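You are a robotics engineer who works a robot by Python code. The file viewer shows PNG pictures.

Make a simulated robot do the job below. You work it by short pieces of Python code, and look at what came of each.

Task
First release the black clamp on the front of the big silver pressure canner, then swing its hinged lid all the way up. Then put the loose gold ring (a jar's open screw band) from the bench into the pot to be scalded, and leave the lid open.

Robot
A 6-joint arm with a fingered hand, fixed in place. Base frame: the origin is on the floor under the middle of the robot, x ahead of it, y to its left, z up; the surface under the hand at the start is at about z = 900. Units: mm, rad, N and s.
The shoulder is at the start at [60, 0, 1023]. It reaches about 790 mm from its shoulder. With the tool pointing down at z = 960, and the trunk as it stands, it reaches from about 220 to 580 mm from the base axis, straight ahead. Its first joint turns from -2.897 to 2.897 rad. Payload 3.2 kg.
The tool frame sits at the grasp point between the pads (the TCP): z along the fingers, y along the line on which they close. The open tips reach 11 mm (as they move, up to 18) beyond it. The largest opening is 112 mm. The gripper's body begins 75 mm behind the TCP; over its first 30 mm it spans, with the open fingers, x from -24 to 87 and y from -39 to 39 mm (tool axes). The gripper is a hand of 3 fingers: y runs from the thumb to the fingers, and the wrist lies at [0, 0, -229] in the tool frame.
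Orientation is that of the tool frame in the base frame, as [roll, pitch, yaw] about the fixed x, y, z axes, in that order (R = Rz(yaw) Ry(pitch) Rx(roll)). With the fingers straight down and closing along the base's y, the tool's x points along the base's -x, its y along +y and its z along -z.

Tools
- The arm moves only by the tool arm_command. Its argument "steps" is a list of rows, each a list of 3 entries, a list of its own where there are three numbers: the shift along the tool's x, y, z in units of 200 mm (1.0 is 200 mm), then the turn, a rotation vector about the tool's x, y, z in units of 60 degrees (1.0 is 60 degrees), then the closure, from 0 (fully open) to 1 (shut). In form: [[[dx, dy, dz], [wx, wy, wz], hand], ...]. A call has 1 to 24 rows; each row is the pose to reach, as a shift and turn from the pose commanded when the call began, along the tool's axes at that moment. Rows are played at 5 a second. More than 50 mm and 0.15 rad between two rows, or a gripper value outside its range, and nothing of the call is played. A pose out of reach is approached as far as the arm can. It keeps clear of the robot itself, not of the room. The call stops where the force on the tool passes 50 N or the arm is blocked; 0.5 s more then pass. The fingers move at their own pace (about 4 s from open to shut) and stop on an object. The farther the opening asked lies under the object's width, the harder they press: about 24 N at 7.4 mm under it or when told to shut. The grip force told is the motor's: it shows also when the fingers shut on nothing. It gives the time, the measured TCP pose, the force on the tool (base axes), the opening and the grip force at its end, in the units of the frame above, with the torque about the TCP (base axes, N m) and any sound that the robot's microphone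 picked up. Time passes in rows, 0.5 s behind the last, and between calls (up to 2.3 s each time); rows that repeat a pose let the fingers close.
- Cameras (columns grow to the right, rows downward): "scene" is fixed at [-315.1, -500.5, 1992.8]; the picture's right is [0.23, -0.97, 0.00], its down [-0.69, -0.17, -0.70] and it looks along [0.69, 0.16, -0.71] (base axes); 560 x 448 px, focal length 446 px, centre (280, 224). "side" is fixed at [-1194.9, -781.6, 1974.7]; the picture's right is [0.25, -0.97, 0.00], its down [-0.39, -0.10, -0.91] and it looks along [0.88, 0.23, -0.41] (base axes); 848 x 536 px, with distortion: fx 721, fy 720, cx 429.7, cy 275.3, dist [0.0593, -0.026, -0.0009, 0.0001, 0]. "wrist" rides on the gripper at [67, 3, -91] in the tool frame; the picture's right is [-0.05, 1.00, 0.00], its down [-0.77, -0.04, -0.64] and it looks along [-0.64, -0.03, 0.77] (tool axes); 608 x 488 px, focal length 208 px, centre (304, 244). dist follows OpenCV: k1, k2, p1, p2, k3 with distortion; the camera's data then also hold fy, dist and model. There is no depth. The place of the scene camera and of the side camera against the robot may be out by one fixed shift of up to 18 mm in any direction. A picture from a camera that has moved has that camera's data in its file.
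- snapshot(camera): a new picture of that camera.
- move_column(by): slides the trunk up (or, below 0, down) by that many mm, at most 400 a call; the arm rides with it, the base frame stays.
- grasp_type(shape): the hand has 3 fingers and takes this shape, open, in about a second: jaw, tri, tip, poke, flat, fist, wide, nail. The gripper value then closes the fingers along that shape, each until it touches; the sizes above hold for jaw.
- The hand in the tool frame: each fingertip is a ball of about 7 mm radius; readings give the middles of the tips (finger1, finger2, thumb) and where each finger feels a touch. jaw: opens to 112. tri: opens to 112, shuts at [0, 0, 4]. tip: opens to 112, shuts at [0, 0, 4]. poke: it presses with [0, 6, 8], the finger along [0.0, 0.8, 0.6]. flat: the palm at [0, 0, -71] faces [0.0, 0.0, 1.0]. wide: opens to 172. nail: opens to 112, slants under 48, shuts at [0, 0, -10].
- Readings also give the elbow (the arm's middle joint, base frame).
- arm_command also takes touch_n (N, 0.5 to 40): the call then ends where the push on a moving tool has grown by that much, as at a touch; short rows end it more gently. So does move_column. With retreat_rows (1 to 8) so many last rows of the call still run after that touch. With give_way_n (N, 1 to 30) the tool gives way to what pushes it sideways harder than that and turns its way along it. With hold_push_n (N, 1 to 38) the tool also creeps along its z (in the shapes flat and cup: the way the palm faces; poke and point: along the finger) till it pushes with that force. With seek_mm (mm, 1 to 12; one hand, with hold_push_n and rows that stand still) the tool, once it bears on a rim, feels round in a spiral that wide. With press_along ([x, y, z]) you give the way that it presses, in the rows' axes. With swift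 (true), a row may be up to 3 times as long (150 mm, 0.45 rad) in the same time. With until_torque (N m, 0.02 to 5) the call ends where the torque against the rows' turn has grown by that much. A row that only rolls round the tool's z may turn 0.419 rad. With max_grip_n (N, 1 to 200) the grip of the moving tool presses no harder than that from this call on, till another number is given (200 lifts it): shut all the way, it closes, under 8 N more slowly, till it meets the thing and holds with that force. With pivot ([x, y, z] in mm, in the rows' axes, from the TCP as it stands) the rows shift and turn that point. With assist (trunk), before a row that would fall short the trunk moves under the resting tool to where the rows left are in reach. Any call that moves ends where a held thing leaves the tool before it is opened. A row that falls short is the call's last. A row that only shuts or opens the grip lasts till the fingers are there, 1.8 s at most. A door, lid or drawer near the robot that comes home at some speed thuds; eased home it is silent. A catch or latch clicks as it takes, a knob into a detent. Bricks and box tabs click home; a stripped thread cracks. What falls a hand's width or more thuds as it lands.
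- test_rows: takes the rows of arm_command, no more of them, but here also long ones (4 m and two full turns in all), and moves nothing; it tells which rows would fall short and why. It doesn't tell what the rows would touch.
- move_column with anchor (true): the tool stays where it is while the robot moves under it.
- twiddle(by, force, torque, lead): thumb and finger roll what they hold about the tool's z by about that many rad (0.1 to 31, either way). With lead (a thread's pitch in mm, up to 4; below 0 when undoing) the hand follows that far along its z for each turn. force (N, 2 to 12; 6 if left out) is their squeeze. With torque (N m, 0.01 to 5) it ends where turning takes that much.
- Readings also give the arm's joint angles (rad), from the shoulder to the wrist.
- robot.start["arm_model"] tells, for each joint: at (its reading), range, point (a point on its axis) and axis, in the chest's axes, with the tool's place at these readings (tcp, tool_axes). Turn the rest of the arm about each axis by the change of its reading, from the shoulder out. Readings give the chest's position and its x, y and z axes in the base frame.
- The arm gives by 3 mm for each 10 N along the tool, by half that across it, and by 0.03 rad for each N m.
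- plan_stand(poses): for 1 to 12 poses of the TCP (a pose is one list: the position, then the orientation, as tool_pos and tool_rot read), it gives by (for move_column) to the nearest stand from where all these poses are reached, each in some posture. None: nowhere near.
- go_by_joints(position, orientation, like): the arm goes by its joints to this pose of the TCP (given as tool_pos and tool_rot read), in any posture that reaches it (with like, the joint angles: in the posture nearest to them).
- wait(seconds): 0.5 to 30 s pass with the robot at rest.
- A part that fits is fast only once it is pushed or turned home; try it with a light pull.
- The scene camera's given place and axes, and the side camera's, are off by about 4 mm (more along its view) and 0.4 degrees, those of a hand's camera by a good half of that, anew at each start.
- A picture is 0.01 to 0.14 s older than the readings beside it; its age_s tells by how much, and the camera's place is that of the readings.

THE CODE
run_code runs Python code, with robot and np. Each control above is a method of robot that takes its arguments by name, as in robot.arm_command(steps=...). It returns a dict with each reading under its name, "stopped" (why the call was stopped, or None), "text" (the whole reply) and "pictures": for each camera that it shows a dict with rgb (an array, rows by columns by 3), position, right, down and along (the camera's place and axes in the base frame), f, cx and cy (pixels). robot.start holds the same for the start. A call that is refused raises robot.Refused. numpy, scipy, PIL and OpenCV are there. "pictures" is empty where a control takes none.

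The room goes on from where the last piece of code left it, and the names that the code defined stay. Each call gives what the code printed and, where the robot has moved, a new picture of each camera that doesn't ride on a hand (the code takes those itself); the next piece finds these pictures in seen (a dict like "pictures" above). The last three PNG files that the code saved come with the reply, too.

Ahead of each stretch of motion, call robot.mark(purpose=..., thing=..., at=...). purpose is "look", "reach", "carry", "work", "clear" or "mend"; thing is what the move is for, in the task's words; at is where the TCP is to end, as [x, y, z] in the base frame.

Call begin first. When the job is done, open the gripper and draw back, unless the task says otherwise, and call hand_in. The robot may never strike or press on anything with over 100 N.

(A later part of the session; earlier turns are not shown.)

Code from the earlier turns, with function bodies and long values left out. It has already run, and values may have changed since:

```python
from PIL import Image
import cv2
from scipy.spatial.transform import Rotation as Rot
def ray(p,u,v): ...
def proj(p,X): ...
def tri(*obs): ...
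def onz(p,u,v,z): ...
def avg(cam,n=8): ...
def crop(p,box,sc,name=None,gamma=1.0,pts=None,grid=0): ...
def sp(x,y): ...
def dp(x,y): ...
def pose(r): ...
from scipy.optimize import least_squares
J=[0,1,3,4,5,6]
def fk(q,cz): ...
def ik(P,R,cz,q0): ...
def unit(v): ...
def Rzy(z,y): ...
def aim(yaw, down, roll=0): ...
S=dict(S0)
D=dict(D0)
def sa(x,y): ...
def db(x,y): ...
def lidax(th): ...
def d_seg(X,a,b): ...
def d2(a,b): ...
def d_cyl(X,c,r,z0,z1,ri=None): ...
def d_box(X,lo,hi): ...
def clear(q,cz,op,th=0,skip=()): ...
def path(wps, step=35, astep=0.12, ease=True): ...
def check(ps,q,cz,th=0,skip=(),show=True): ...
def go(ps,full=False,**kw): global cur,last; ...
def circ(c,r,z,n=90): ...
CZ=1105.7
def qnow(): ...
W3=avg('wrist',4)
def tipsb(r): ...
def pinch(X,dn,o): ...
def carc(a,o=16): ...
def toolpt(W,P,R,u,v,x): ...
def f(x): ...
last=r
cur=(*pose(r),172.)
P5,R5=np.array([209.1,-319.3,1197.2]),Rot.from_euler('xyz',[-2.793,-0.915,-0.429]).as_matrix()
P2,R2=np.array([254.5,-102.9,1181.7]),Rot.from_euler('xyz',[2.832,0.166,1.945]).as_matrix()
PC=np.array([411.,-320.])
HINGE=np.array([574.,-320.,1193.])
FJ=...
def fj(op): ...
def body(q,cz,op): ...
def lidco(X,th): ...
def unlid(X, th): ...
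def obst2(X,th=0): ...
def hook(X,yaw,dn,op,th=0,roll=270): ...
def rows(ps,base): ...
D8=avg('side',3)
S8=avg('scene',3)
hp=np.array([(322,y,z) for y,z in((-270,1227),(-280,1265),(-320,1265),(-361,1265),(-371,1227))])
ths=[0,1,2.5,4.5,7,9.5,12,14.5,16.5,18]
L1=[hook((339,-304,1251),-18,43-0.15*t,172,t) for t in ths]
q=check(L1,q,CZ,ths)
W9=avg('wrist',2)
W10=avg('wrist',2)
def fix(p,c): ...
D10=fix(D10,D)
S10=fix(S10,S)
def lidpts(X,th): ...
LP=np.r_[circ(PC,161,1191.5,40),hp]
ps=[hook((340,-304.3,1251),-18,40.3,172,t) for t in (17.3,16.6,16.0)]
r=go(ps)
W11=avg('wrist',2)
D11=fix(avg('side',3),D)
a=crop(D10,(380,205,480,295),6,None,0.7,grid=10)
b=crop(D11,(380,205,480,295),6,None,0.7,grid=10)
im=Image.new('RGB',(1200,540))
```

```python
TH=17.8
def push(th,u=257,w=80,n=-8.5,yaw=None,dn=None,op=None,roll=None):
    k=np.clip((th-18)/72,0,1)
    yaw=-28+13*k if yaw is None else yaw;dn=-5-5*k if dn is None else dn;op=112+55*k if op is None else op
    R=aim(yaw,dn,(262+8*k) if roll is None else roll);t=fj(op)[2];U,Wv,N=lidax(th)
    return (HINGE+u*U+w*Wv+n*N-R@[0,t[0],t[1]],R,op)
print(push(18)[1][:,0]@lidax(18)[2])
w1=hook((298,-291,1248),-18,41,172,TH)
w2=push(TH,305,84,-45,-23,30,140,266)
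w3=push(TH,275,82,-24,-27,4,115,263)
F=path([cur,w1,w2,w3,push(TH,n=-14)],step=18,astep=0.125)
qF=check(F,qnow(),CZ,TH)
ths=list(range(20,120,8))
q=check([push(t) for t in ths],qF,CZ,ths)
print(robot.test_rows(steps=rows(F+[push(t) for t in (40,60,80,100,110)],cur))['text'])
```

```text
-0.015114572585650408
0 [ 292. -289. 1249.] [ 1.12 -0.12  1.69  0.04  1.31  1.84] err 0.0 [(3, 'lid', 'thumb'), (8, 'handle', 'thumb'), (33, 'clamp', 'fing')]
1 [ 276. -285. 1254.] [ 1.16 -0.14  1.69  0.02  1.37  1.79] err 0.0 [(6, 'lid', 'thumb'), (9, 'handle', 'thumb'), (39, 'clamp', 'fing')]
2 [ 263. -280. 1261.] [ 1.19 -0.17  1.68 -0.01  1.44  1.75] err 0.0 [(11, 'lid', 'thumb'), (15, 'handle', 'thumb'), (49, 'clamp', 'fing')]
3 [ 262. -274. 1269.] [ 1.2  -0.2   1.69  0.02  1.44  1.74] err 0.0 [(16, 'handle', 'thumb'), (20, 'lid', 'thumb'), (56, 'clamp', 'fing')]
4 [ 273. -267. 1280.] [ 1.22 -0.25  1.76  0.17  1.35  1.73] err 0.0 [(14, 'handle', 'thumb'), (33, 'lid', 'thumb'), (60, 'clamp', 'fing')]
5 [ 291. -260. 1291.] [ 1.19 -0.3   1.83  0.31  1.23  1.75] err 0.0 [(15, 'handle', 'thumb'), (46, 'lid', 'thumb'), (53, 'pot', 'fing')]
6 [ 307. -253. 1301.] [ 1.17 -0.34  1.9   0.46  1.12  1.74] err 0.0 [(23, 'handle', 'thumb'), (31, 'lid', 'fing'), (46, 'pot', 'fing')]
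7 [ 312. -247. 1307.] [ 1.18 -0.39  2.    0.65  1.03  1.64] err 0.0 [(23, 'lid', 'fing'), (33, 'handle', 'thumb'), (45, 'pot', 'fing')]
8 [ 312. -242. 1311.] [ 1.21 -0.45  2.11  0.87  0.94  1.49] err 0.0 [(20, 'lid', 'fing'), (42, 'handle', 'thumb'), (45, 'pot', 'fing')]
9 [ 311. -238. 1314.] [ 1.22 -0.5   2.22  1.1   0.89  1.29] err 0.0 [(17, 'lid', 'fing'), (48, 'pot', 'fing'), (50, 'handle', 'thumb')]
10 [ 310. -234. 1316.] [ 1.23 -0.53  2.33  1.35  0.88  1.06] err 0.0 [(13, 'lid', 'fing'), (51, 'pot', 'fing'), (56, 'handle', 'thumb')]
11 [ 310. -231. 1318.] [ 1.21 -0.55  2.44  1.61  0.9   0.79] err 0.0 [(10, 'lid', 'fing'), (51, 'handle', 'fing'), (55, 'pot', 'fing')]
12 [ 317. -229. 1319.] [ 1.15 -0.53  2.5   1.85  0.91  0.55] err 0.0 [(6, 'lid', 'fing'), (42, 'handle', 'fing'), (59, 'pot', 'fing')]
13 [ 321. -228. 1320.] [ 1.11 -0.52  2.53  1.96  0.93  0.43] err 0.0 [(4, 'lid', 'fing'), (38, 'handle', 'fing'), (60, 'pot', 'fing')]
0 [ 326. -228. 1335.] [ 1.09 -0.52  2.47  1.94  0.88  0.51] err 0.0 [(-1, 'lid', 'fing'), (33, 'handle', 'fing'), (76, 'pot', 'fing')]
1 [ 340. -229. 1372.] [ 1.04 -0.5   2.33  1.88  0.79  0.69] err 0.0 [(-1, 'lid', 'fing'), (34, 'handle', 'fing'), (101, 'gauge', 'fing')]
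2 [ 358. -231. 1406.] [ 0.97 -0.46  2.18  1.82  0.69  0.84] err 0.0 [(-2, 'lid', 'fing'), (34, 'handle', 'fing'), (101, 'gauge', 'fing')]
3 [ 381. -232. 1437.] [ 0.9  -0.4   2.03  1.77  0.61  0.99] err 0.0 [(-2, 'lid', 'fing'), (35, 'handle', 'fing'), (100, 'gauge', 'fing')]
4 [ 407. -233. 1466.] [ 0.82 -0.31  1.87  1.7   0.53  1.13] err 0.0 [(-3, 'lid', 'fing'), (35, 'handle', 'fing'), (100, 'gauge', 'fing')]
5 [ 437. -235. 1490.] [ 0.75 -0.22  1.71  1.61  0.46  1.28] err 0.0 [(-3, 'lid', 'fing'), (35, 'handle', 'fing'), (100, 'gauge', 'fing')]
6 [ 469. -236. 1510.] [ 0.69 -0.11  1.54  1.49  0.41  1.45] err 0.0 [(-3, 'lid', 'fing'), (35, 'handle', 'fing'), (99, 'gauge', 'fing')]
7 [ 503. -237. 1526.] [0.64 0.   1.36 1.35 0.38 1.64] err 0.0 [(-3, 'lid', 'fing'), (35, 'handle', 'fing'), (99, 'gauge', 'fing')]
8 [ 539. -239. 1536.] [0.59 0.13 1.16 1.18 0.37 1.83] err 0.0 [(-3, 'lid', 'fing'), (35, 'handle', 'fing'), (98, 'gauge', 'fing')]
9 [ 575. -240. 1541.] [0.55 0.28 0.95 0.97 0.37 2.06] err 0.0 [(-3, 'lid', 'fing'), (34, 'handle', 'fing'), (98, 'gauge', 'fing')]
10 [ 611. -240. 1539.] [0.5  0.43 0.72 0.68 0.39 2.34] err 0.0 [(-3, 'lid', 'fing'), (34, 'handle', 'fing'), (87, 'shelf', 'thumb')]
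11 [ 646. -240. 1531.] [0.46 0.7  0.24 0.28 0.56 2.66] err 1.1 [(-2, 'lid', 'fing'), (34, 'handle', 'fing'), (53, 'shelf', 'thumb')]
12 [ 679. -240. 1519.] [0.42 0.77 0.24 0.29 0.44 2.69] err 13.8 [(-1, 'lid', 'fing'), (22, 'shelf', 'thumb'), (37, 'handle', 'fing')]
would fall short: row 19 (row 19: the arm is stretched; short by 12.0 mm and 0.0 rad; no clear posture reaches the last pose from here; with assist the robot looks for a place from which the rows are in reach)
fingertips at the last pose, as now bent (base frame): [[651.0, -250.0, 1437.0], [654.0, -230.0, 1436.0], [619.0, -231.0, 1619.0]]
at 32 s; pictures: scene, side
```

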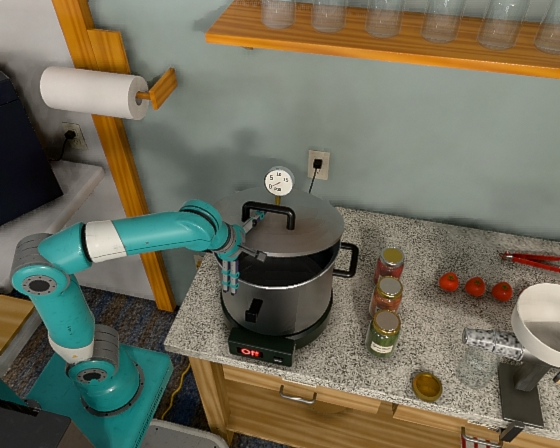

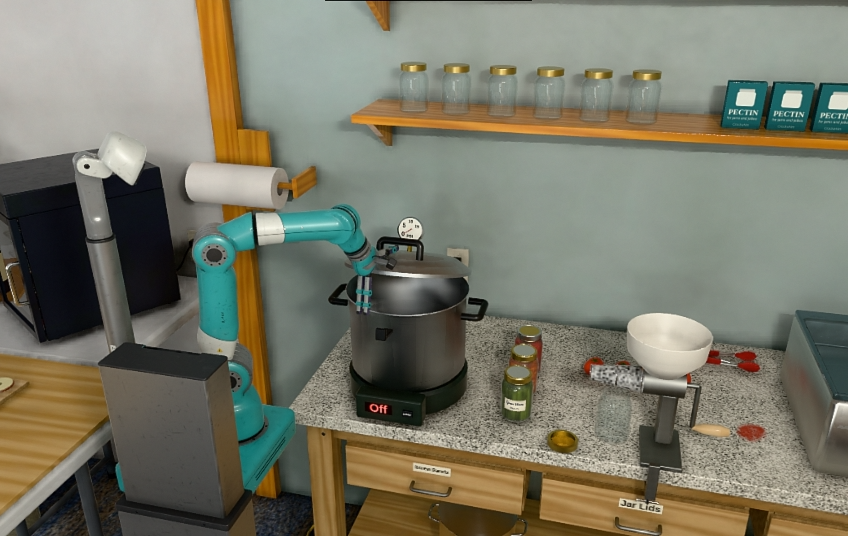

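```python
def push(th,u=258,w=72,n=-8.5,yaw=None,dn=None,op=None,roll=None):
    k=np.clip((th-18)/85,0,1.2)
    yaw=-20+5*k if yaw is None else yaw;dn=-3-22*k if dn is None else dn;op=min(112+55*k,170) if op is None else op
    R=aim(yaw,dn,(264+6*k) if roll is None else roll);t=fj(op)[2];U,Wv,N=lidax(th)
    return (HINGE+u*U+w*Wv+n*N-R@[0,t[0],t[1]],R,op)
w0=hook((322,-298.5,1247),-18,40,172,TH)
w2=push(TH,308,78,-47,-19,30,140,267)
w3=push(TH,278,74,-26,-20,6,115,265)
F=path([cur,w0,w1,w2,w3,push(TH,n=-16)],step=18,astep=0.125)
qF=check(F,qnow(),CZ,TH)
ths=list(range(20,125,10))
q=check([push(t) for t in ths],qF,CZ,ths)
t=robot.test_rows(steps=rows(F+[push(t) for t in (40,60,80,100,115)],cur))['text'];print(t)
assert t.startswith('every')
robot.mark(purpose='reach',thing='hinged lid',at=F[-1][0].tolist())
r=go(F);print(lidco(tipsb(r),TH))
W12=avg('wrist',2)
crop(W12,(0,0,608,488),2,'a.png',0.7,np.r_[tipsb(r),lidpts(LP,TH)],grid=50)
```

```text
0 [ 296. -288. 1250.] [ 1.1  -0.11  1.68  0.03  1.31  1.85] err 0.0 [(4, 'lid', 'thumb'), (7, 'handle', 'thumb'), (33, 'clamp', 'fing')]
1 [ 286. -285. 1256.] [ 1.12 -0.13  1.67  0.    1.36  1.83] err 0.0 [(4, 'handle', 'thumb'), (8, 'lid', 'thumb'), (41, 'clamp', 'fing')]
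2 [ 268. -280. 1262.] [ 1.17 -0.16  1.67 -0.02  1.43  1.78] err 0.0 [(10, 'handle', 'thumb'), (12, 'lid', 'thumb'), (49, 'clamp', 'fing')]
3 [ 261. -275. 1268.] [ 1.2  -0.19  1.68  0.01  1.45  1.74] err 0.0 [(16, 'handle', 'thumb'), (18, 'lid', 'thumb'), (55, 'clamp', 'fing')]
4 [ 271. -269. 1277.] [ 1.23 -0.23  1.75  0.16  1.38  1.69] err 0.0 [(15, 'handle', 'thumb'), (30, 'lid', 'thumb'), (58, 'clamp', 'fing')]
5 [ 287. -263. 1288.] [ 1.23 -0.27  1.8   0.31  1.3   1.67] err 0.0 [(15, 'handle', 'thumb'), (43, 'lid', 'thumb'), (55, 'pot', 'fing')]
6 [ 302. -257. 1298.] [ 1.23 -0.3   1.87  0.46  1.22  1.63] err 0.0 [(21, 'handle', 'thumb'), (35, 'lid', 'fing'), (46, 'pot', 'fing')]
7 [ 309. -253. 1305.] [ 1.25 -0.34  1.95  0.64  1.17  1.53] err 0.0 [(25, 'lid', 'fing'), (29, 'handle', 'thumb'), (45, 'pot', 'fing')]
8 [ 309. -249. 1309.] [ 1.29 -0.38  2.05  0.83  1.13  1.37] err 0.0 [(21, 'lid', 'fing'), (38, 'handle', 'thumb'), (45, 'pot', 'fing')]
9 [ 308. -246. 1313.] [ 1.33 -0.41  2.15  1.02  1.13  1.19] err 0.0 [(17, 'lid', 'fing'), (45, 'handle', 'thumb'), (47, 'pot', 'fing')]
10 [ 307. -244. 1316.] [ 1.36 -0.43  2.25  1.19  1.16  0.99] err 0.0 [(14, 'lid', 'fing'), (51, 'handle', 'thumb'), (51, 'pot', 'fing')]
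11 [ 308. -241. 1317.] [ 1.37 -0.43  2.34  1.36  1.21  0.79] err 0.0 [(11, 'lid', 'fing'), (51, 'handle', 'fing'), (55, 'pot', 'fing')]
12 [ 315. -240. 1318.] [ 1.33 -0.41  2.4   1.52  1.22  0.63] err 0.0 [(6, 'lid', 'fing'), (41, 'handle', 'fing'), (59, 'pot', 'fing')]
13 [ 319. -239. 1318.] [ 1.3  -0.4   2.43  1.59  1.24  0.55] err 0.0 [(5, 'lid', 'fing'), (37, 'handle', 'fing'), (60, 'pot', 'fing')]
0 [ 324. -239. 1336.] [ 1.27 -0.41  2.38  1.59  1.19  0.62] err 0.0 [(-1, 'lid', 'fing'), (30, 'handle', 'fing'), (78, 'pot', 'fing')]
1 [ 341. -240. 1380.] [ 1.19 -0.4   2.24  1.63  1.08  0.76] err 0.0 [(-1, 'lid', 'fing'), (31, 'handle', 'fing'), (98, 'gauge', 'fing')]
2 [ 364. -240. 1421.] [ 1.08 -0.37  2.1   1.7   0.94  0.86] err 0.0 [(-2, 'lid', 'fing'), (31, 'handle', 'fing'), (98, 'gauge', 'fing')]
3 [ 393. -240. 1457.] [ 0.96 -0.3   1.95  1.77  0.81  0.92] err 0.0 [(-2, 'lid', 'fing'), (32, 'handle', 'fing'), (98, 'gauge', 'fing')]
4 [ 427. -240. 1487.] [ 0.84 -0.21  1.8   1.87  0.68  0.93] err 0.0 [(-2, 'lid', 'fing'), (32, 'handle', 'fing'), (97, 'gauge', 'fing')]
5 [ 465. -241. 1511.] [ 0.73 -0.11  1.65  1.99  0.58  0.89] err 0.0 [(-3, 'lid', 'fing'), (32, 'handle', 'fing'), (97, 'gauge', 'fing')]
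6 [ 505. -241. 1527.] [0.65 0.02 1.49 2.12 0.51 0.81] err 0.0 [(-3, 'lid', 'fing'), (32, 'handle', 'fing'), (97, 'gauge', 'fing')]
7 [ 547. -241. 1535.] [0.57 0.16 1.32 2.26 0.47 0.7 ] err 0.0 [(-3, 'lid', 'fing'), (32, 'handle', 'fing'), (96, 'gauge', 'fing')]
8 [ 589. -242. 1536.] [0.52 0.31 1.15 2.39 0.45 0.59] err 0.0 [(-3, 'lid', 'fing'), (32, 'handle', 'fing'), (94, 'shelf', 'fing')]
9 [ 629. -242. 1528.] [0.47 0.47 0.97 2.5  0.45 0.49] err 0.0 [(-2, 'lid', 'fing'), (31, 'handle', 'fing'), (79, 'shelf', 'thumb')]
10 [ 666. -243. 1509.] [0.44 0.63 0.79 2.59 0.47 0.4 ] err 0.0 [(-2, 'lid', 'fing'), (31, 'handle', 'fing'), (42, 'shelf', 'thumb')]
every row is in reach
fingertips at the last pose, as now bent (base frame): [[673.0, -258.0, 1432.0], [677.0, -238.0, 1430.0], [588.0, -229.0, 1594.0]]
t: 35.1
tool_pos: [318.2, -238.8, 1319.6]
tool_rot: [-1.516, -0.104, -1.925]
wrist_force: [0.3, -0.1, 0.1]
ft_torque: [0.02, 0.01, 0.01]
gripper_width: 111.7
gripper_force: 0.2
shape: wide
fingertips: [[10.6, 61.7, 5.1], [-10.0, 62.4, 4.1], [0.1, -64.0, 4.0]]
joint angles: [1.306, -0.394, 0.0, 2.421, 1.581, 1.243, 0.555]
elbow: [38.3, 77.6, 1392.3]
joints allow a turn about the tool's z of: [2.443, -3.491]
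trunk travel left (down, up): [-589.0, 1.0]
chest position: [-0.4, -0.2, 1105.7]
chest axes: [[1.0, 0.0, 0.0001], [0.0, 1.0, -0.0002], [-0.0001, 0.0002, 1.0]]
stopped: None | off [-0.7  0.6  1.1]
[[261.965  62.402 -14.05 ]
 [255.199  81.878 -14.911]
 [299.153  87.181 103.912]]
at 35 s; pictures: scene, side, a.png
```

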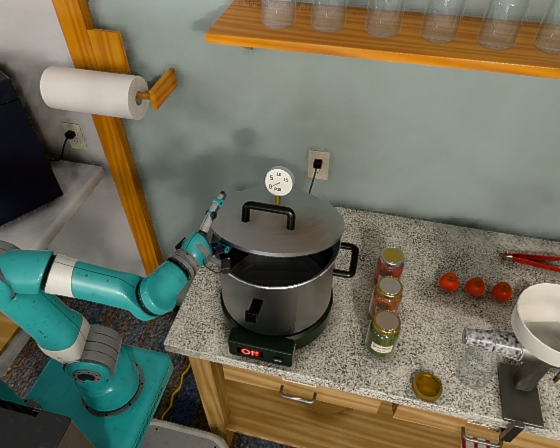

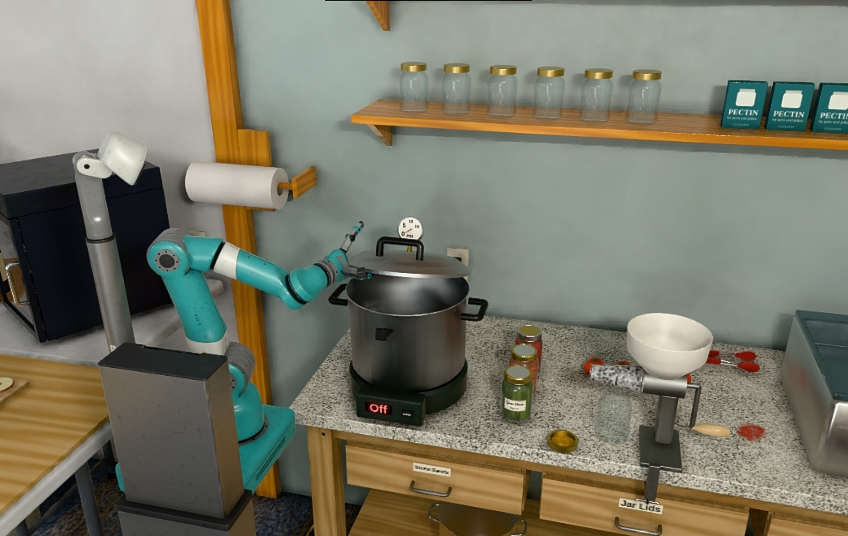

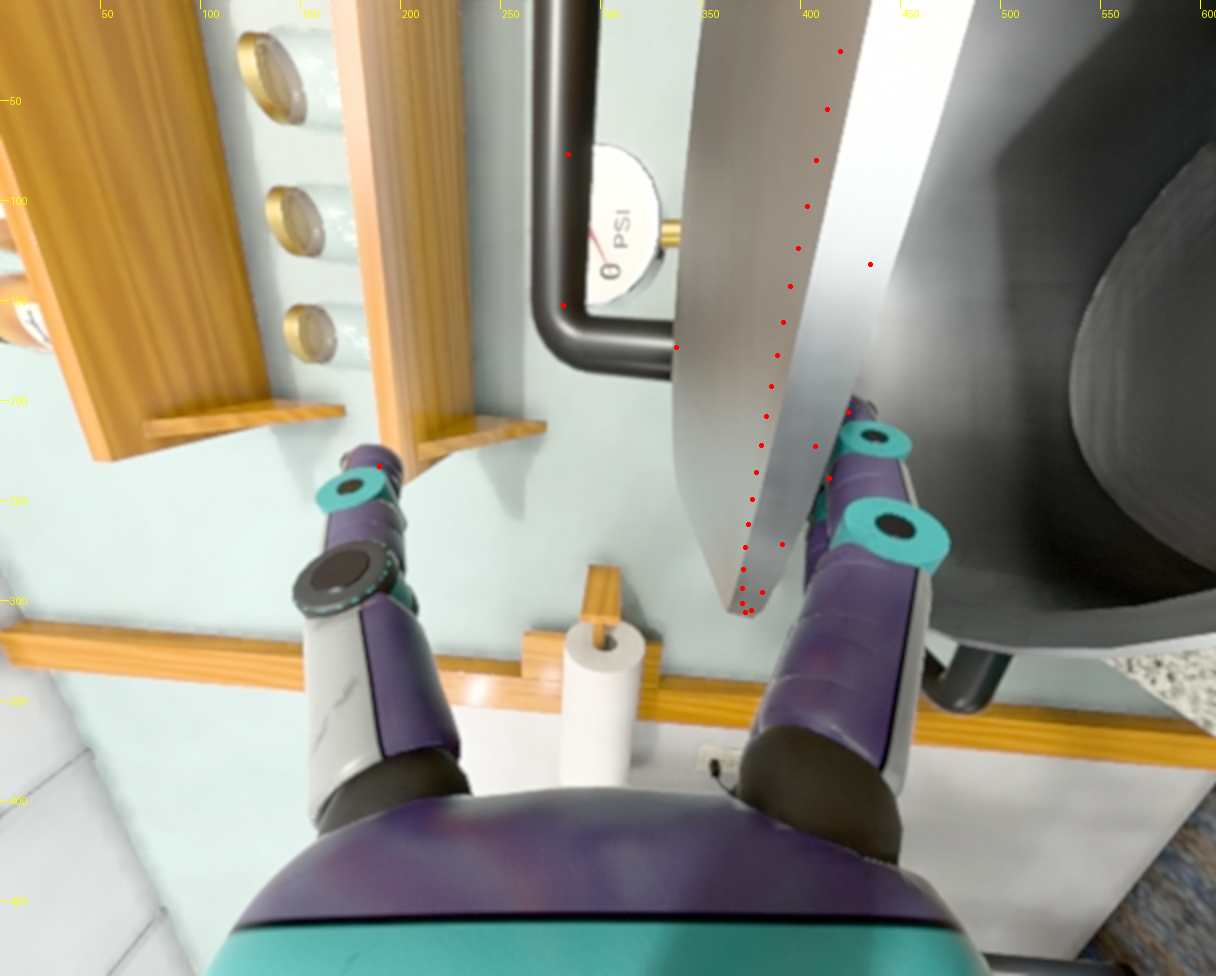

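```python
ths=[17.5,19,21]+list(np.linspace(24,74,16))+[76.5,78]
robot.mark(purpose='work',thing='hinged lid',at=push(100)[0].tolist())
r=go([push(t) for t in ths]);print(lidco(tipsb(r),78))
W13=avg('wrist',2);D13=fix(avg('side',3),D);S13=fix(avg('scene',3),S)
crop(W13,(0,0,608,488),2,'a.png',0.7,np.r_[tipsb(r),lidpts(LP[:40],78)],grid=50)
crop(S13,(180,40,400,340),4,'b.png',0.7,np.r_[tipsb(r),lidpts(LP[:40],78)],grid=20)
```

```text
t: 39.7
tool_pos: [490.3, -239.6, 1525.8]
tool_rot: [-1.267, -0.032, -1.866]
wrist_force: [-7.1, 0.3, -5.5]
ft_torque: [-0.07, 0.81, 0.02]
gripper_width: 151.0
gripper_force: 0.1
shape: wide
fingertips: [[10.4, 83.2, -8.0], [-10.0, 82.1, -7.9], [-0.1, -82.8, -10.0]]
touch: [-, [-11.6, 83.8, -4.9], -]
joint angles: [0.675, -0.019, 0.0, 1.513, 2.0, 0.513, 0.92]
elbow: [82.3, -17.9, 1406.2]
joints allow a turn about the tool's z of: [2.094, -3.84]
trunk travel left (down, up): [-589.0, 1.0]
chest position: [-0.6, -0.4, 1105.7]
chest axes: [[1.0, -0.0001, 0.0012], [0.0001, 1.0, 0.0003], [-0.0012, -0.0003, 1.0]]
stopped: None | off [-6.9  1.4  1.5]
[[260.655  62.931 -17.158]
 [259.883  82.54  -11.476]
 [423.916  92.805 -28.271]]
at 40 s; pictures: scene, side, a.png, b.png
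```

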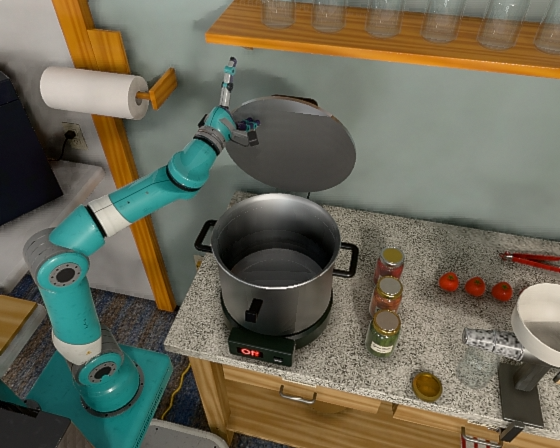

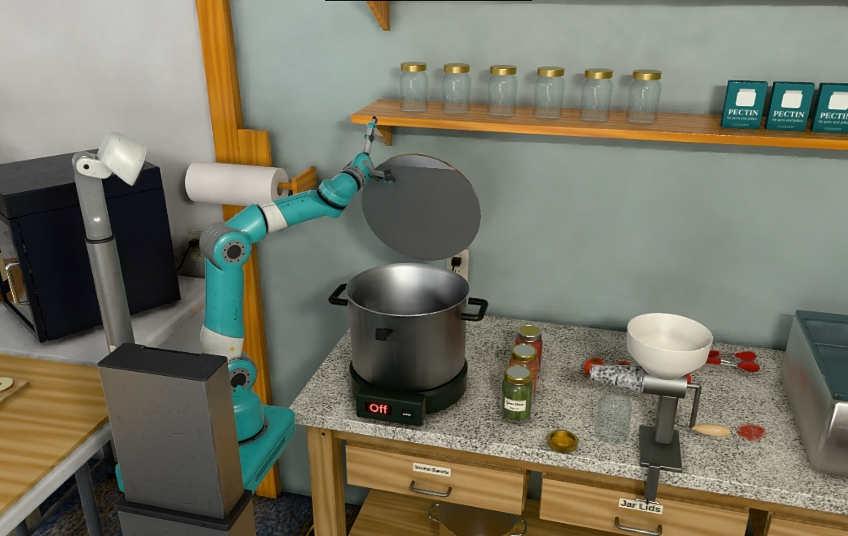

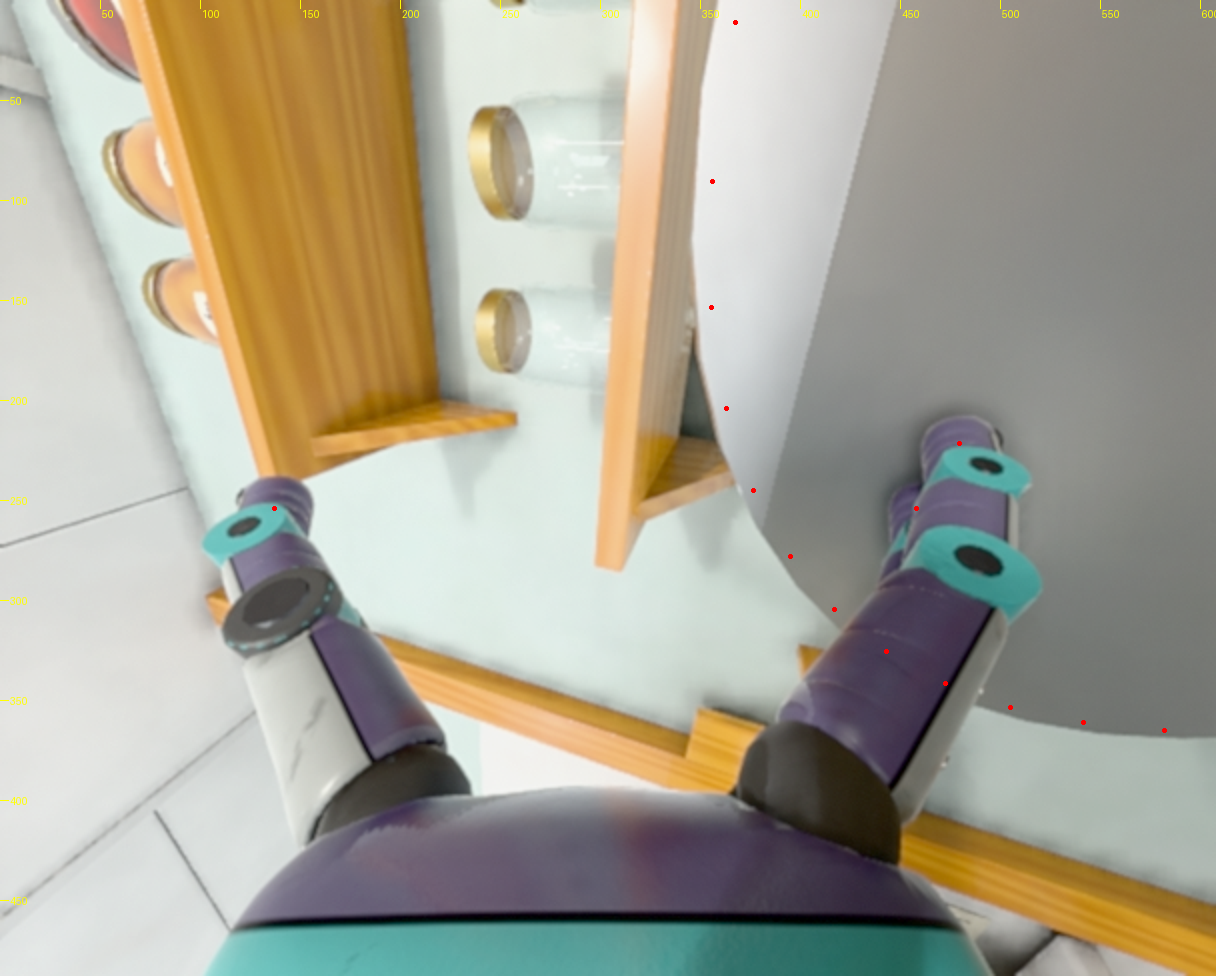

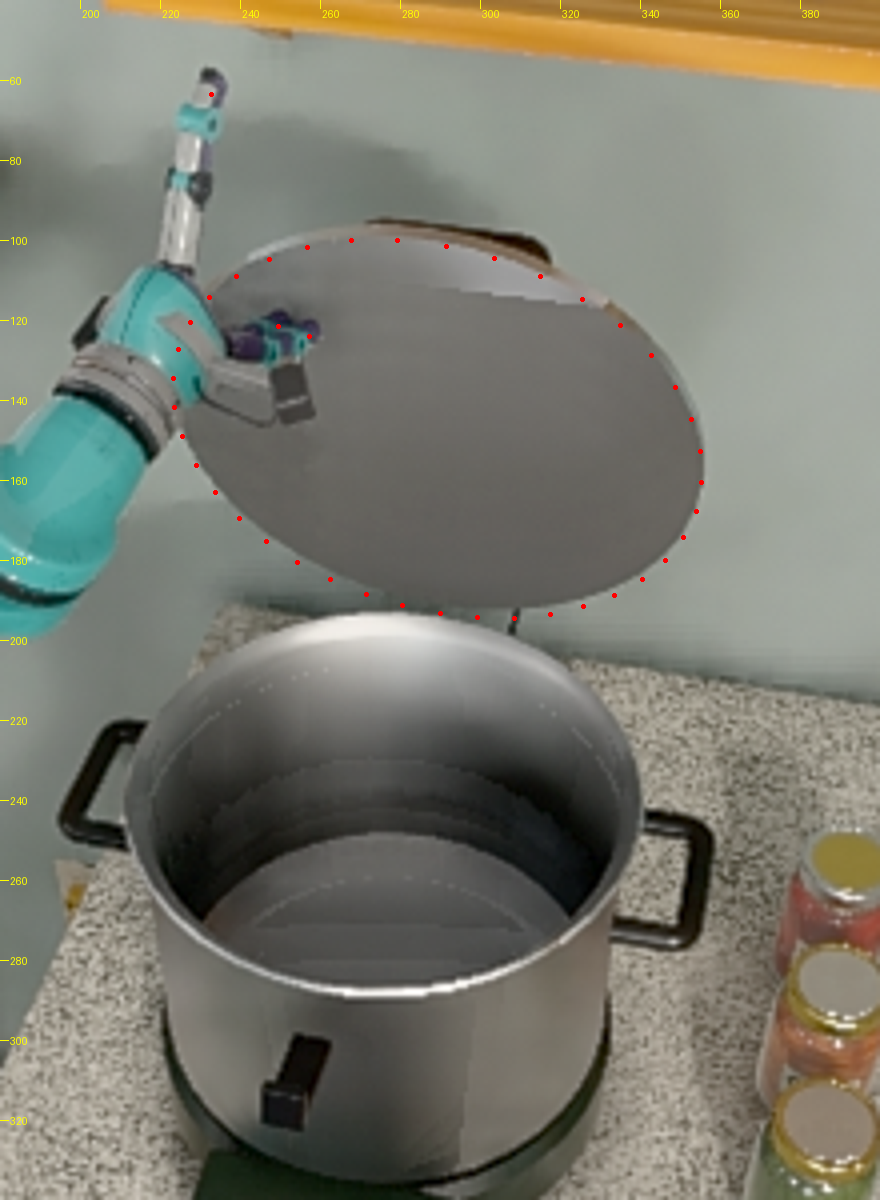

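```python
ths=list(np.arange(80,119,2.))
r=go([push(t) for t in ths],touch_n=9)
def tipang(r):
    m=tipsb(r)[1]-HINGE;return np.degrees(np.arctan2(m[2],-m[0]))+np.degrees(9/260)
TH=tipang(r);print(TH)
W14=avg('wrist',2);D14=fix(avg('side',3),D);S14=fix(avg('scene',3),S)
crop(W14,(0,0,608,488),2,'a.png',0.7,np.r_[tipsb(r),lidpts(LP[:40],TH)],grid=50)
crop(S14,(180,20,400,320),4,'b.png',0.7,np.r_[tipsb(r),lidpts(LP[:40],TH)],grid=20)
```

```text
t: 43.2
tool_pos: [553.4, -239.2, 1537.6]
tool_rot: [-1.203, -0.019, -1.846]
wrist_force: [-6.1, -1.6, -0.7]
ft_torque: [-0.09, 0.64, -0.02]
gripper_width: 161.8
gripper_force: 0.0
shape: wide
fingertips: [[9.5, 89.7, -12.9], [-9.7, 87.6, -10.7], [-0.2, -89.0, -15.0]]
touch: [-, [-12.9, 92.0, -9.5], -]
joint angles: [0.565, 0.18, 0.0, 1.271, 2.196, 0.44, 0.777]
elbow: [131.5, -45.3, 1391.1]
joints allow a turn about the tool's z of: [2.269, -3.665]
trunk travel left (down, up): [-589.0, 1.0]
chest position: [-0.6, -0.3, 1105.7]
chest axes: [[1.0, 0.0003, 0.0013], [-0.0003, 1.0, 0.0002], [-0.0013, -0.0002, 1.0]]
stopped in row 9: the force on the tool changed by as much as was asked; the commanded pose now lies on the row's line, as far along as the tool got
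stopped: stopped in row 9: the force on the tool changed by as much as was asked; the commanded pose now lies on the row's line, as far along as the tool got | off [-105.8    3.4   24.6]
92.49176661926745
at 43 s; pictures: scene, side, a.png, b.png
```

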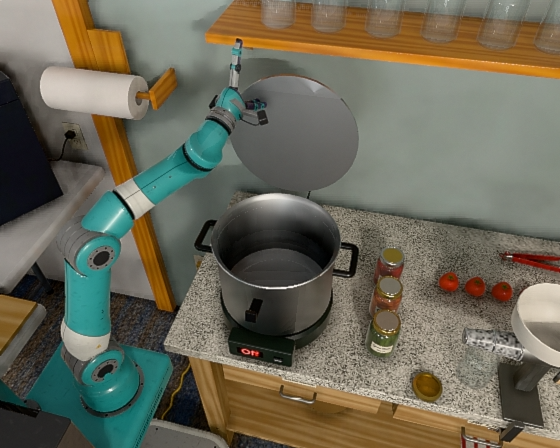

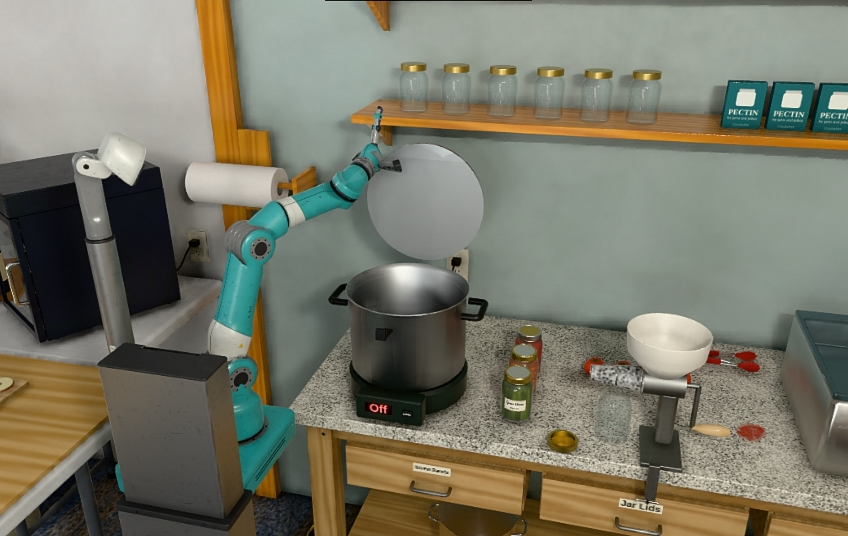

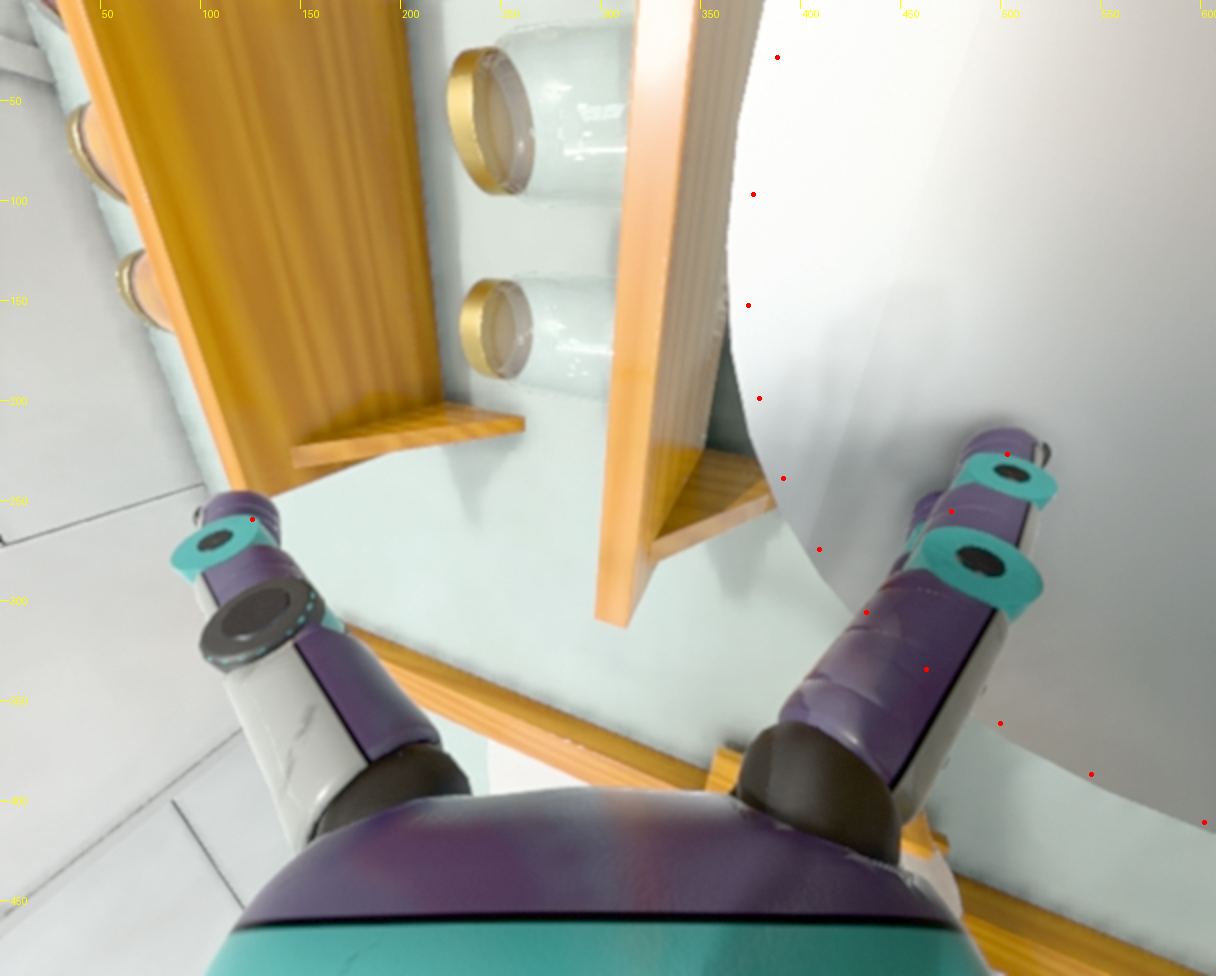

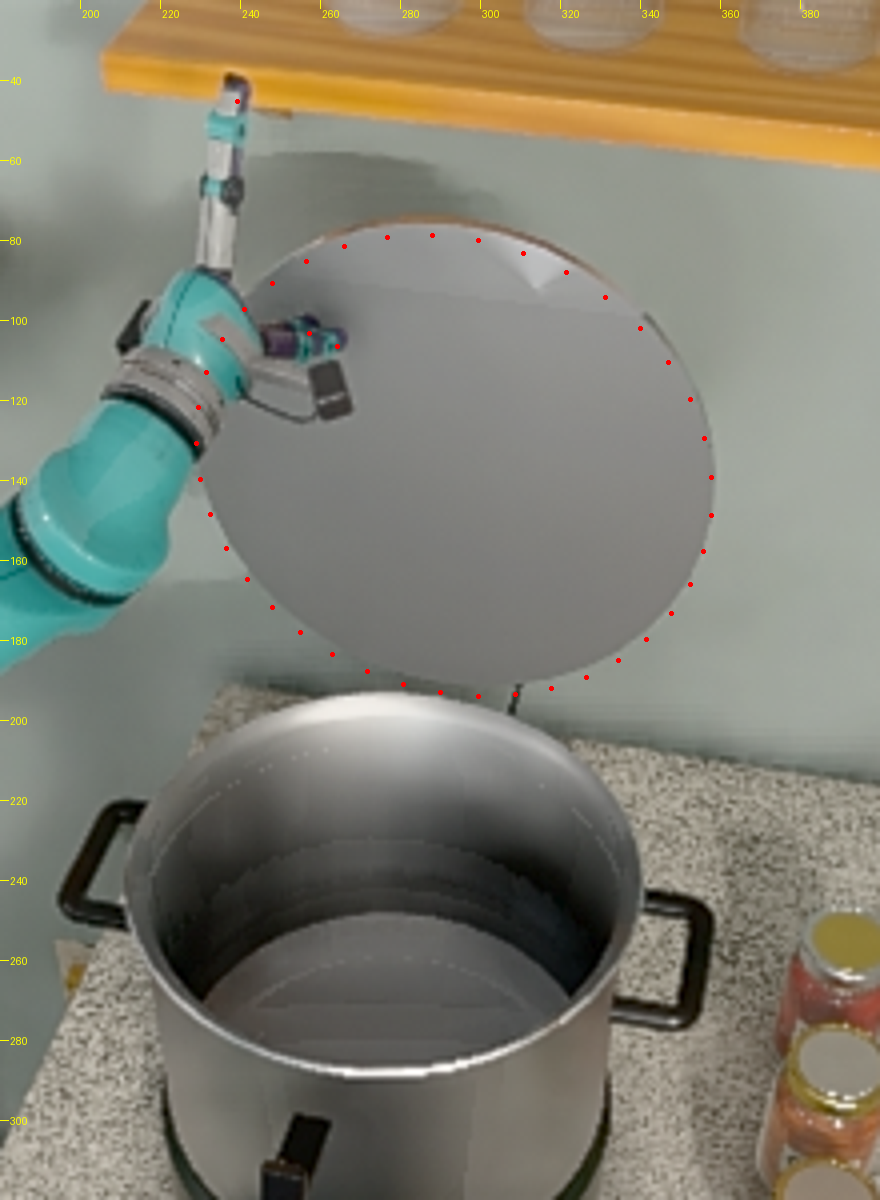

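```python
cur=(cur[0],cur[1],162.)
ps=[(cur[0]+np.array([d,0,-0.04*d]),cur[1],162.) for d in (3,6,9)]
r=go(ps,touch_n=14);print(tipang(r))
S15=fix(avg('scene',3),S);D15=fix(avg('side',3),D)
def edge(p,u0,u1,v0,v1):
    g=p['rgb'][v0:v1,u0:u1].astype(float).mean(1);return g
print(np.round(edge(S14,282,294,69,81)[:,0]));print(np.round(edge(S15,282,294,69,81)[:,0]))
print(np.round(edge(S14,282,294,69,81)[:,2]));print(np.round(edge(S15,282,294,69,81)[:,2]))
```

```text
t: 44.4
tool_pos: [553.9, -239.1, 1539.8]
tool_rot: [-1.202, -0.02, -1.848]
wrist_force: [-17.3, -0.2, 2.8]
ft_torque: [-0.06, 1.47, 0.01]
gripper_width: 164.9
gripper_force: 0.0
shape: wide
fingertips: [[9.5, 89.7, -12.9], [-9.7, 87.6, -10.7], [-0.2, -89.0, -15.0]]
touch: [-, [-11.1, 89.7, -8.5], -]
joint angles: [0.555, 0.195, 0.0, 1.251, 2.21, 0.426, 0.766]
elbow: [136.1, -49.3, 1388.8]
joints allow a turn about the tool's z of: [2.269, -3.665]
trunk travel left (down, up): [-589.0, 1.0]
chest position: [-3.7, 0.4, 1106.2]
chest axes: [[1.0, -0.0007, 0.0037], [0.0007, 1.0, 0.0], [-0.0037, 0.0, 1.0]]
stopped: None | off [-8.5  0.1  2.6]
92.61095595777346
[ 75.  77.  76.  78.  85. 100. 104. 135. 126. 121. 120. 119.]
[ 70.  72.  71.  72.  79.  72.  82. 135. 125. 120. 120. 119.]
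[ 69.  71.  71.  67.  57.  53.  62. 116. 122. 122. 120. 119.]
[ 69.  71.  70.  68.  64.  43.  56. 124. 124. 121. 120. 119.]
at 44 s; pictures: scene, side
```

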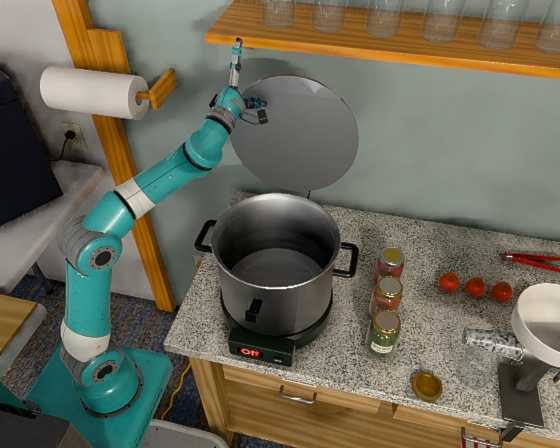

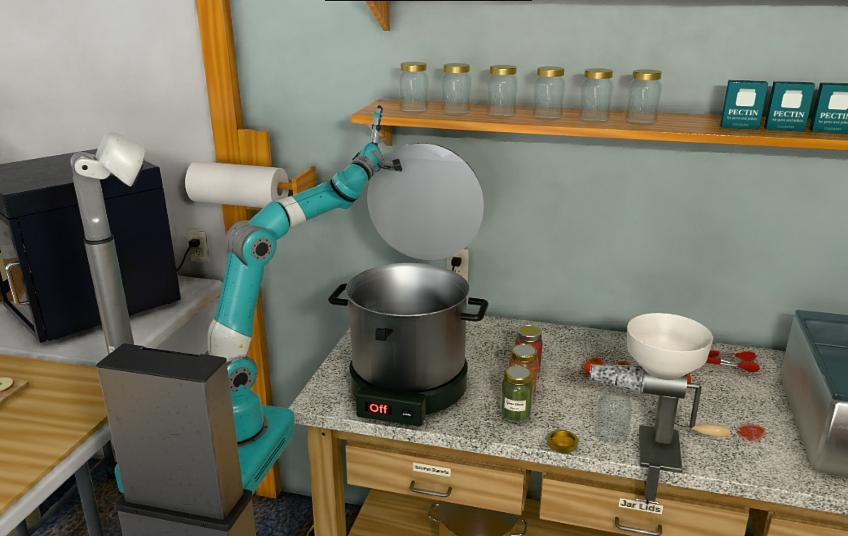

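```python
TH=92.5
# ring: outline points (silhouette of a cylinder)
oW=[(480+x/12,180+y/12) for x,y in [(197,425),(215,510),(270,582),(370,622),(490,630),(600,603),(680,525),(712,425),(690,315),(620,243),(490,205),(370,230),(255,300)]]
oS=[(400+x/16,360+y/16) for x,y in [(194,390),(215,490),(275,590),(370,655),(485,682),(590,635),(660,550),(680,460),(650,350),(560,255),(470,203),(390,190),(290,220),(215,300)]]
oD=[(535+x/16,415+y/16) for x,y in [(197,420),(225,505),(330,575),(480,607),(610,578),(675,520),(697,400),(650,315),(540,255),(420,233),(290,260),(210,330)]]
def f(x):
    C=np.r_[circ(x[:2],x[2],x[3]),circ(x[:2],x[2],x[4])];o=[]
    for p,L in((W3,oW),(S,oS),(D,oD)):
        H=cv2.convexHull(((proj(p,C)-L[0])*10).astype(np.float32))
        o+=[cv2.pointPolygonTest(H,tuple(((np.array(a)-L[0])*10).tolist()),True)/10 for a in L]
    return o
r=least_squares(f,[257,-747,38,895,914],diff_step=1e-4);print(r.x,np.round(r.fun,1))
# pot floor edge
fl11=[(545,250),(560,150),(620,65),(700,28),(560,335),(600,395),(700,445),(760,435)]
fl12=[(1070,380),(1085,300),(1130,220),(1200,148),(1085,455),(1130,510),(1200,555)]
flS=[(205,1000),(260,950),(330,918),(390,912),(470,925),(540,965),(570,995)]
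def f(x):
    return [np.linalg.norm(onz(p,u,v,x[0])[:2]-x[2:])-x[1] for p,L in((W11,[(a/2,b/2) for a,b in fl11]),(W12,[(a/2,b/2) for a,b in fl12]),(S,[(180+a/4,20+b/4) for a,b in flS])) for u,v in L]
r=least_squares(f,[965,145,411,-320]);print(r.x,np.round(r.fun,1))
P14,R14=pose(last)
print('box',R14.T@(tri((S,213.5,101),(D,360,160))[0]-P14))
a=crop(S15,(195,70,275,150),7,None,0.7,grid=10);b=crop(D15,(330,125,410,205),7,None,0.7,grid=10)
im=Image.new('RGB',(1120,560));im.paste(a,(0,0));im.paste(b,(560,0));im.save('a.png')
RING=np.array([257.5,-747.5,906])
for dz in (130,170):
  for yaw in (-75,-66):
    for dn in (15,18,21,24):
        R=aim(yaw,dn,180);P=RING-R[:,2]*4+[0,0,dz]
        ps=[(np.array([400,-260,1480]),aim(-20,0,250),112),(np.array([250,-550,1300]),aim(-55,35,190),112),(P+[-10,40,60],aim(yaw,30,180),112),(P,R,112)]
        q=check(ps,qnow(),CZ,show=False)
        print(dz,yaw,dn,np.round(q[J],2),round(np.linalg.norm(P-229*R[:,2]-[60,0,1106.5]),1),robot.test_rows(steps=rows(ps,cur))['text'].split('\n')[0][:150])
```

```text
[ 255.706 -748.295   35.551  900.826  915.044] [ 0.1  0.2  0.2  0.8  0.1 -0.1  0.1 -0.1 -0.5 -0.2 -0.   0.2  0.8 -0.2
  0.2 -0.2 -0.2 -0.4  0.5  0.1  0.2 -0.   0.1 -0.3 -0.5 -0.3 -0.7 -0.4
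 -0.6 -0.4 -0.4 -0.1  0.1 -0.1  0.3  0.5  0.4  0.7 -0. ]
[ 973.86   148.897  415.805 -322.771] [-4.1  0.9  0.4 -0.6 -3.  -5.8  0.   1.5 -1.7  1.5  2.8 -2.7 -0.8 -1.6
 -2.4  2.   1.8  4.8  3.8  2.8  0.2  0.2]
box [-53.217  16.858 -85.529]
130 -75 15 [ 1.31  1.27  0.69  0.   -0.14  1.64] 548.2 would fall short: row 4 (row 4: the arm is stretched; short by 24.0 mm and 0.087 rad; another posture of the arm reaches the last pose; with assist th
130 -75 18 [ 1.31  1.27  0.63 -0.25 -0.02  1.83] 551.6 every row is in reach
130 -75 21 [1.31 1.3  0.54 0.01 0.12 1.5 ] 555.8 every row is in reach
130 -75 24 [ 1.31  1.36  0.36 -0.06  0.31  1.48] 560.8 would fall short: row 4 (row 4: the arm is stretched; short by 13.0 mm and 0.017 rad; no clear posture reaches the last pose from here; with assist th
130 -66 15 [ 1.38  1.3   0.61  1.83  0.27 -0.47] 552.3 every row is in reach
130 -66 18 [1.38 1.31 0.54 1.34 0.25 0.04] 555.5 every row is in reach
130 -66 21 [1.37 1.35 0.42 0.8  0.31 0.55] 559.7 would fall short: row 4 (row 4: the arm is stretched; short by 8.0 mm and 0.017 rad; no clear posture reaches the last pose from here; with assist the
130 -66 24 [1.37 1.42 0.24 0.44 0.45 0.85] 564.6 would fall short: row 4 (row 4: the arm is stretched; short by 19.0 mm and 0.035 rad; no clear posture reaches the last pose from here; with assist th
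170 -75 15 [ 1.31  1.2   0.67 -0.09 -0.05  1.68] 548.9 would fall short: row 4 (row 4: the arm is stretched; short by 6.0 mm and 0.017 rad; another posture of the arm reaches the last pose; with assist the
170 -75 18 [1.31 1.22 0.6  0.04 0.08 1.49] 553.1 every row is in reach
170 -75 21 [ 1.31  1.25  0.47 -0.04  0.24  1.49] 558.2 would fall short: row 4 (row 4: the arm is stretched; short by 3.0 mm and 0.0 rad; no clear posture reaches the last pose from here; with assist the r
170 -75 24 [ 1.31  1.34  0.24 -0.11  0.46  1.44] 564.0 would fall short: row 4 (row 4: the arm is stretched; short by 20.0 mm and 0.035 rad; no clear posture reaches the last pose from here; with assist th
170 -66 15 [ 1.38  1.24  0.6   1.49  0.25 -0.1 ] 553.0 every row is in reach
170 -66 18 [1.38 1.26 0.5  0.96 0.29 0.41] 557.1 every row is in reach
170 -66 21 [1.37 1.36 0.24 0.45 0.46 0.85] 562.0 would fall short: row 4 (row 4: the arm is stretched; short by 13.0 mm and 0.035 rad; no clear posture reaches the last pose from here; with assist th
170 -66 24 [1.37 1.35 0.24 0.35 0.51 0.92] 567.7 would fall short: row 4 (row 4: the arm is stretched; short by 32.0 mm and 0.052 rad; no clear posture reaches the last pose from here; with assist th
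at 44 s; pictures: scene, side, a.png
```

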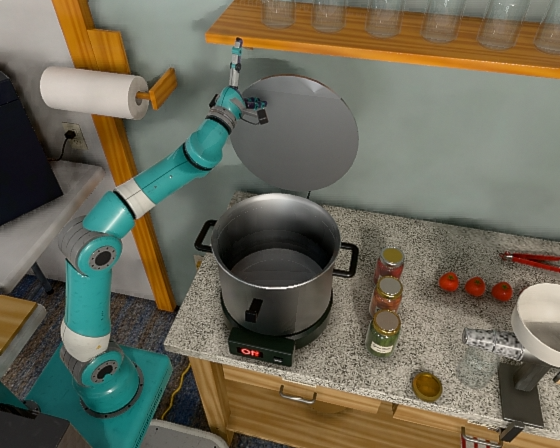

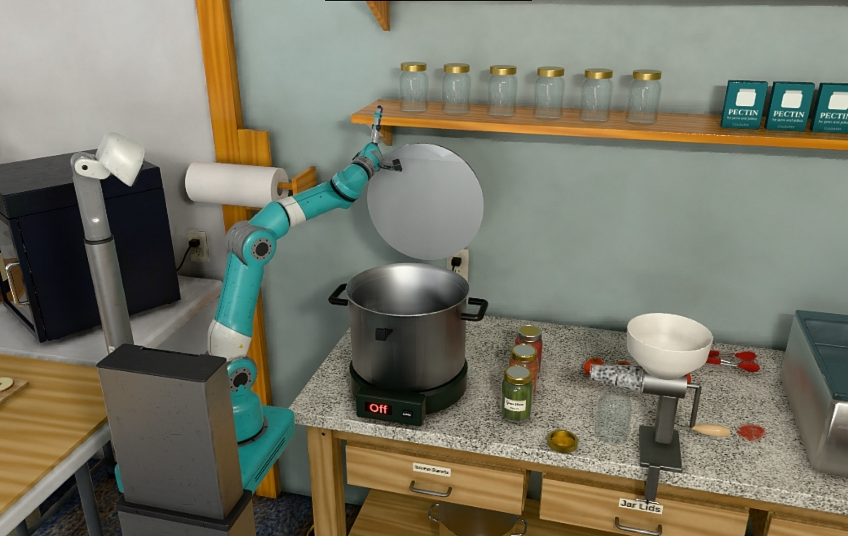

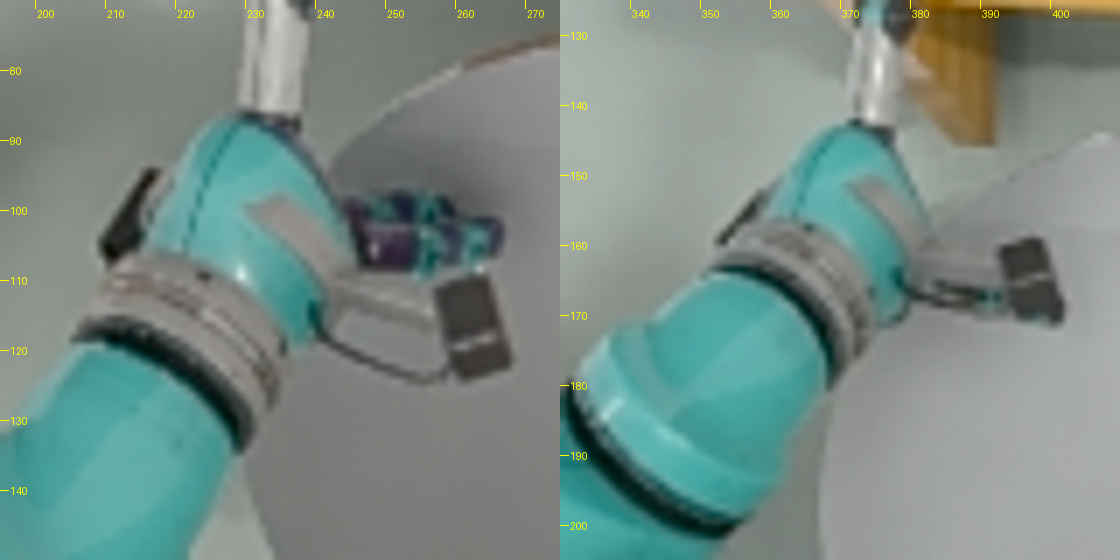

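```python
def tray(p,u,v,P,R):
    o,d=ray(p,u,v);return R.T@(o-P),R.T@d
rs=[tray(S,168,248,P2,R2),tray(D,309,274,P2,R2),tray(D,364,330.5,P5,R5),tray(S,213,101,P14,R14),tray(D,357,157,P14,R14)]
A_=sum(np.eye(3)-np.outer(d,d) for o,d in rs);b_=sum((np.eye(3)-np.outer(d,d))@o for o,d in rs);X=np.linalg.solve(A_,b_);print(X,[round(float(np.linalg.norm(np.cross(X-o,d))),1) for o,d in rs]);print([np.round(d,2) for o,d in rs])
a=crop(D10,(330,220,410,300),7,None,0.7,grid=10);b=crop(D8,(320,270,400,350),7,None,0.7,grid=10)
c=crop(S10,(195,200,275,280),7,None,0.7,grid=10);d=crop(S8,(180,255,260,335),7,None,0.7,grid=10)
im=Image.new('RGB',(1120,1120));im.paste(a,(0,0));im.paste(b,(560,0));im.paste(c,(0,560));im.paste(d,(560,560));im.save('a.png')
for u,v in [(485,236.7),(520,235.5),(555,234.5)]: print(onz(W3,u,v,900))
```

```text
[ -39.125    0.542 -102.056] [7.5, 1.4, 2.8, 7.2, 3.8]
[array([0.27, 0.43, 0.86]), array([0.12, 0.75, 0.65]), array([ 0.  , -0.32,  0.95]), array([-0.56,  0.69,  0.46]), array([-0.58,  0.51,  0.64])]
[ 214.474 -688.912  900.   ]
[ 214.486 -759.558  900.   ]
[ 214.086 -829.442  900.   ]
at 44 s; pictures: a.png
```

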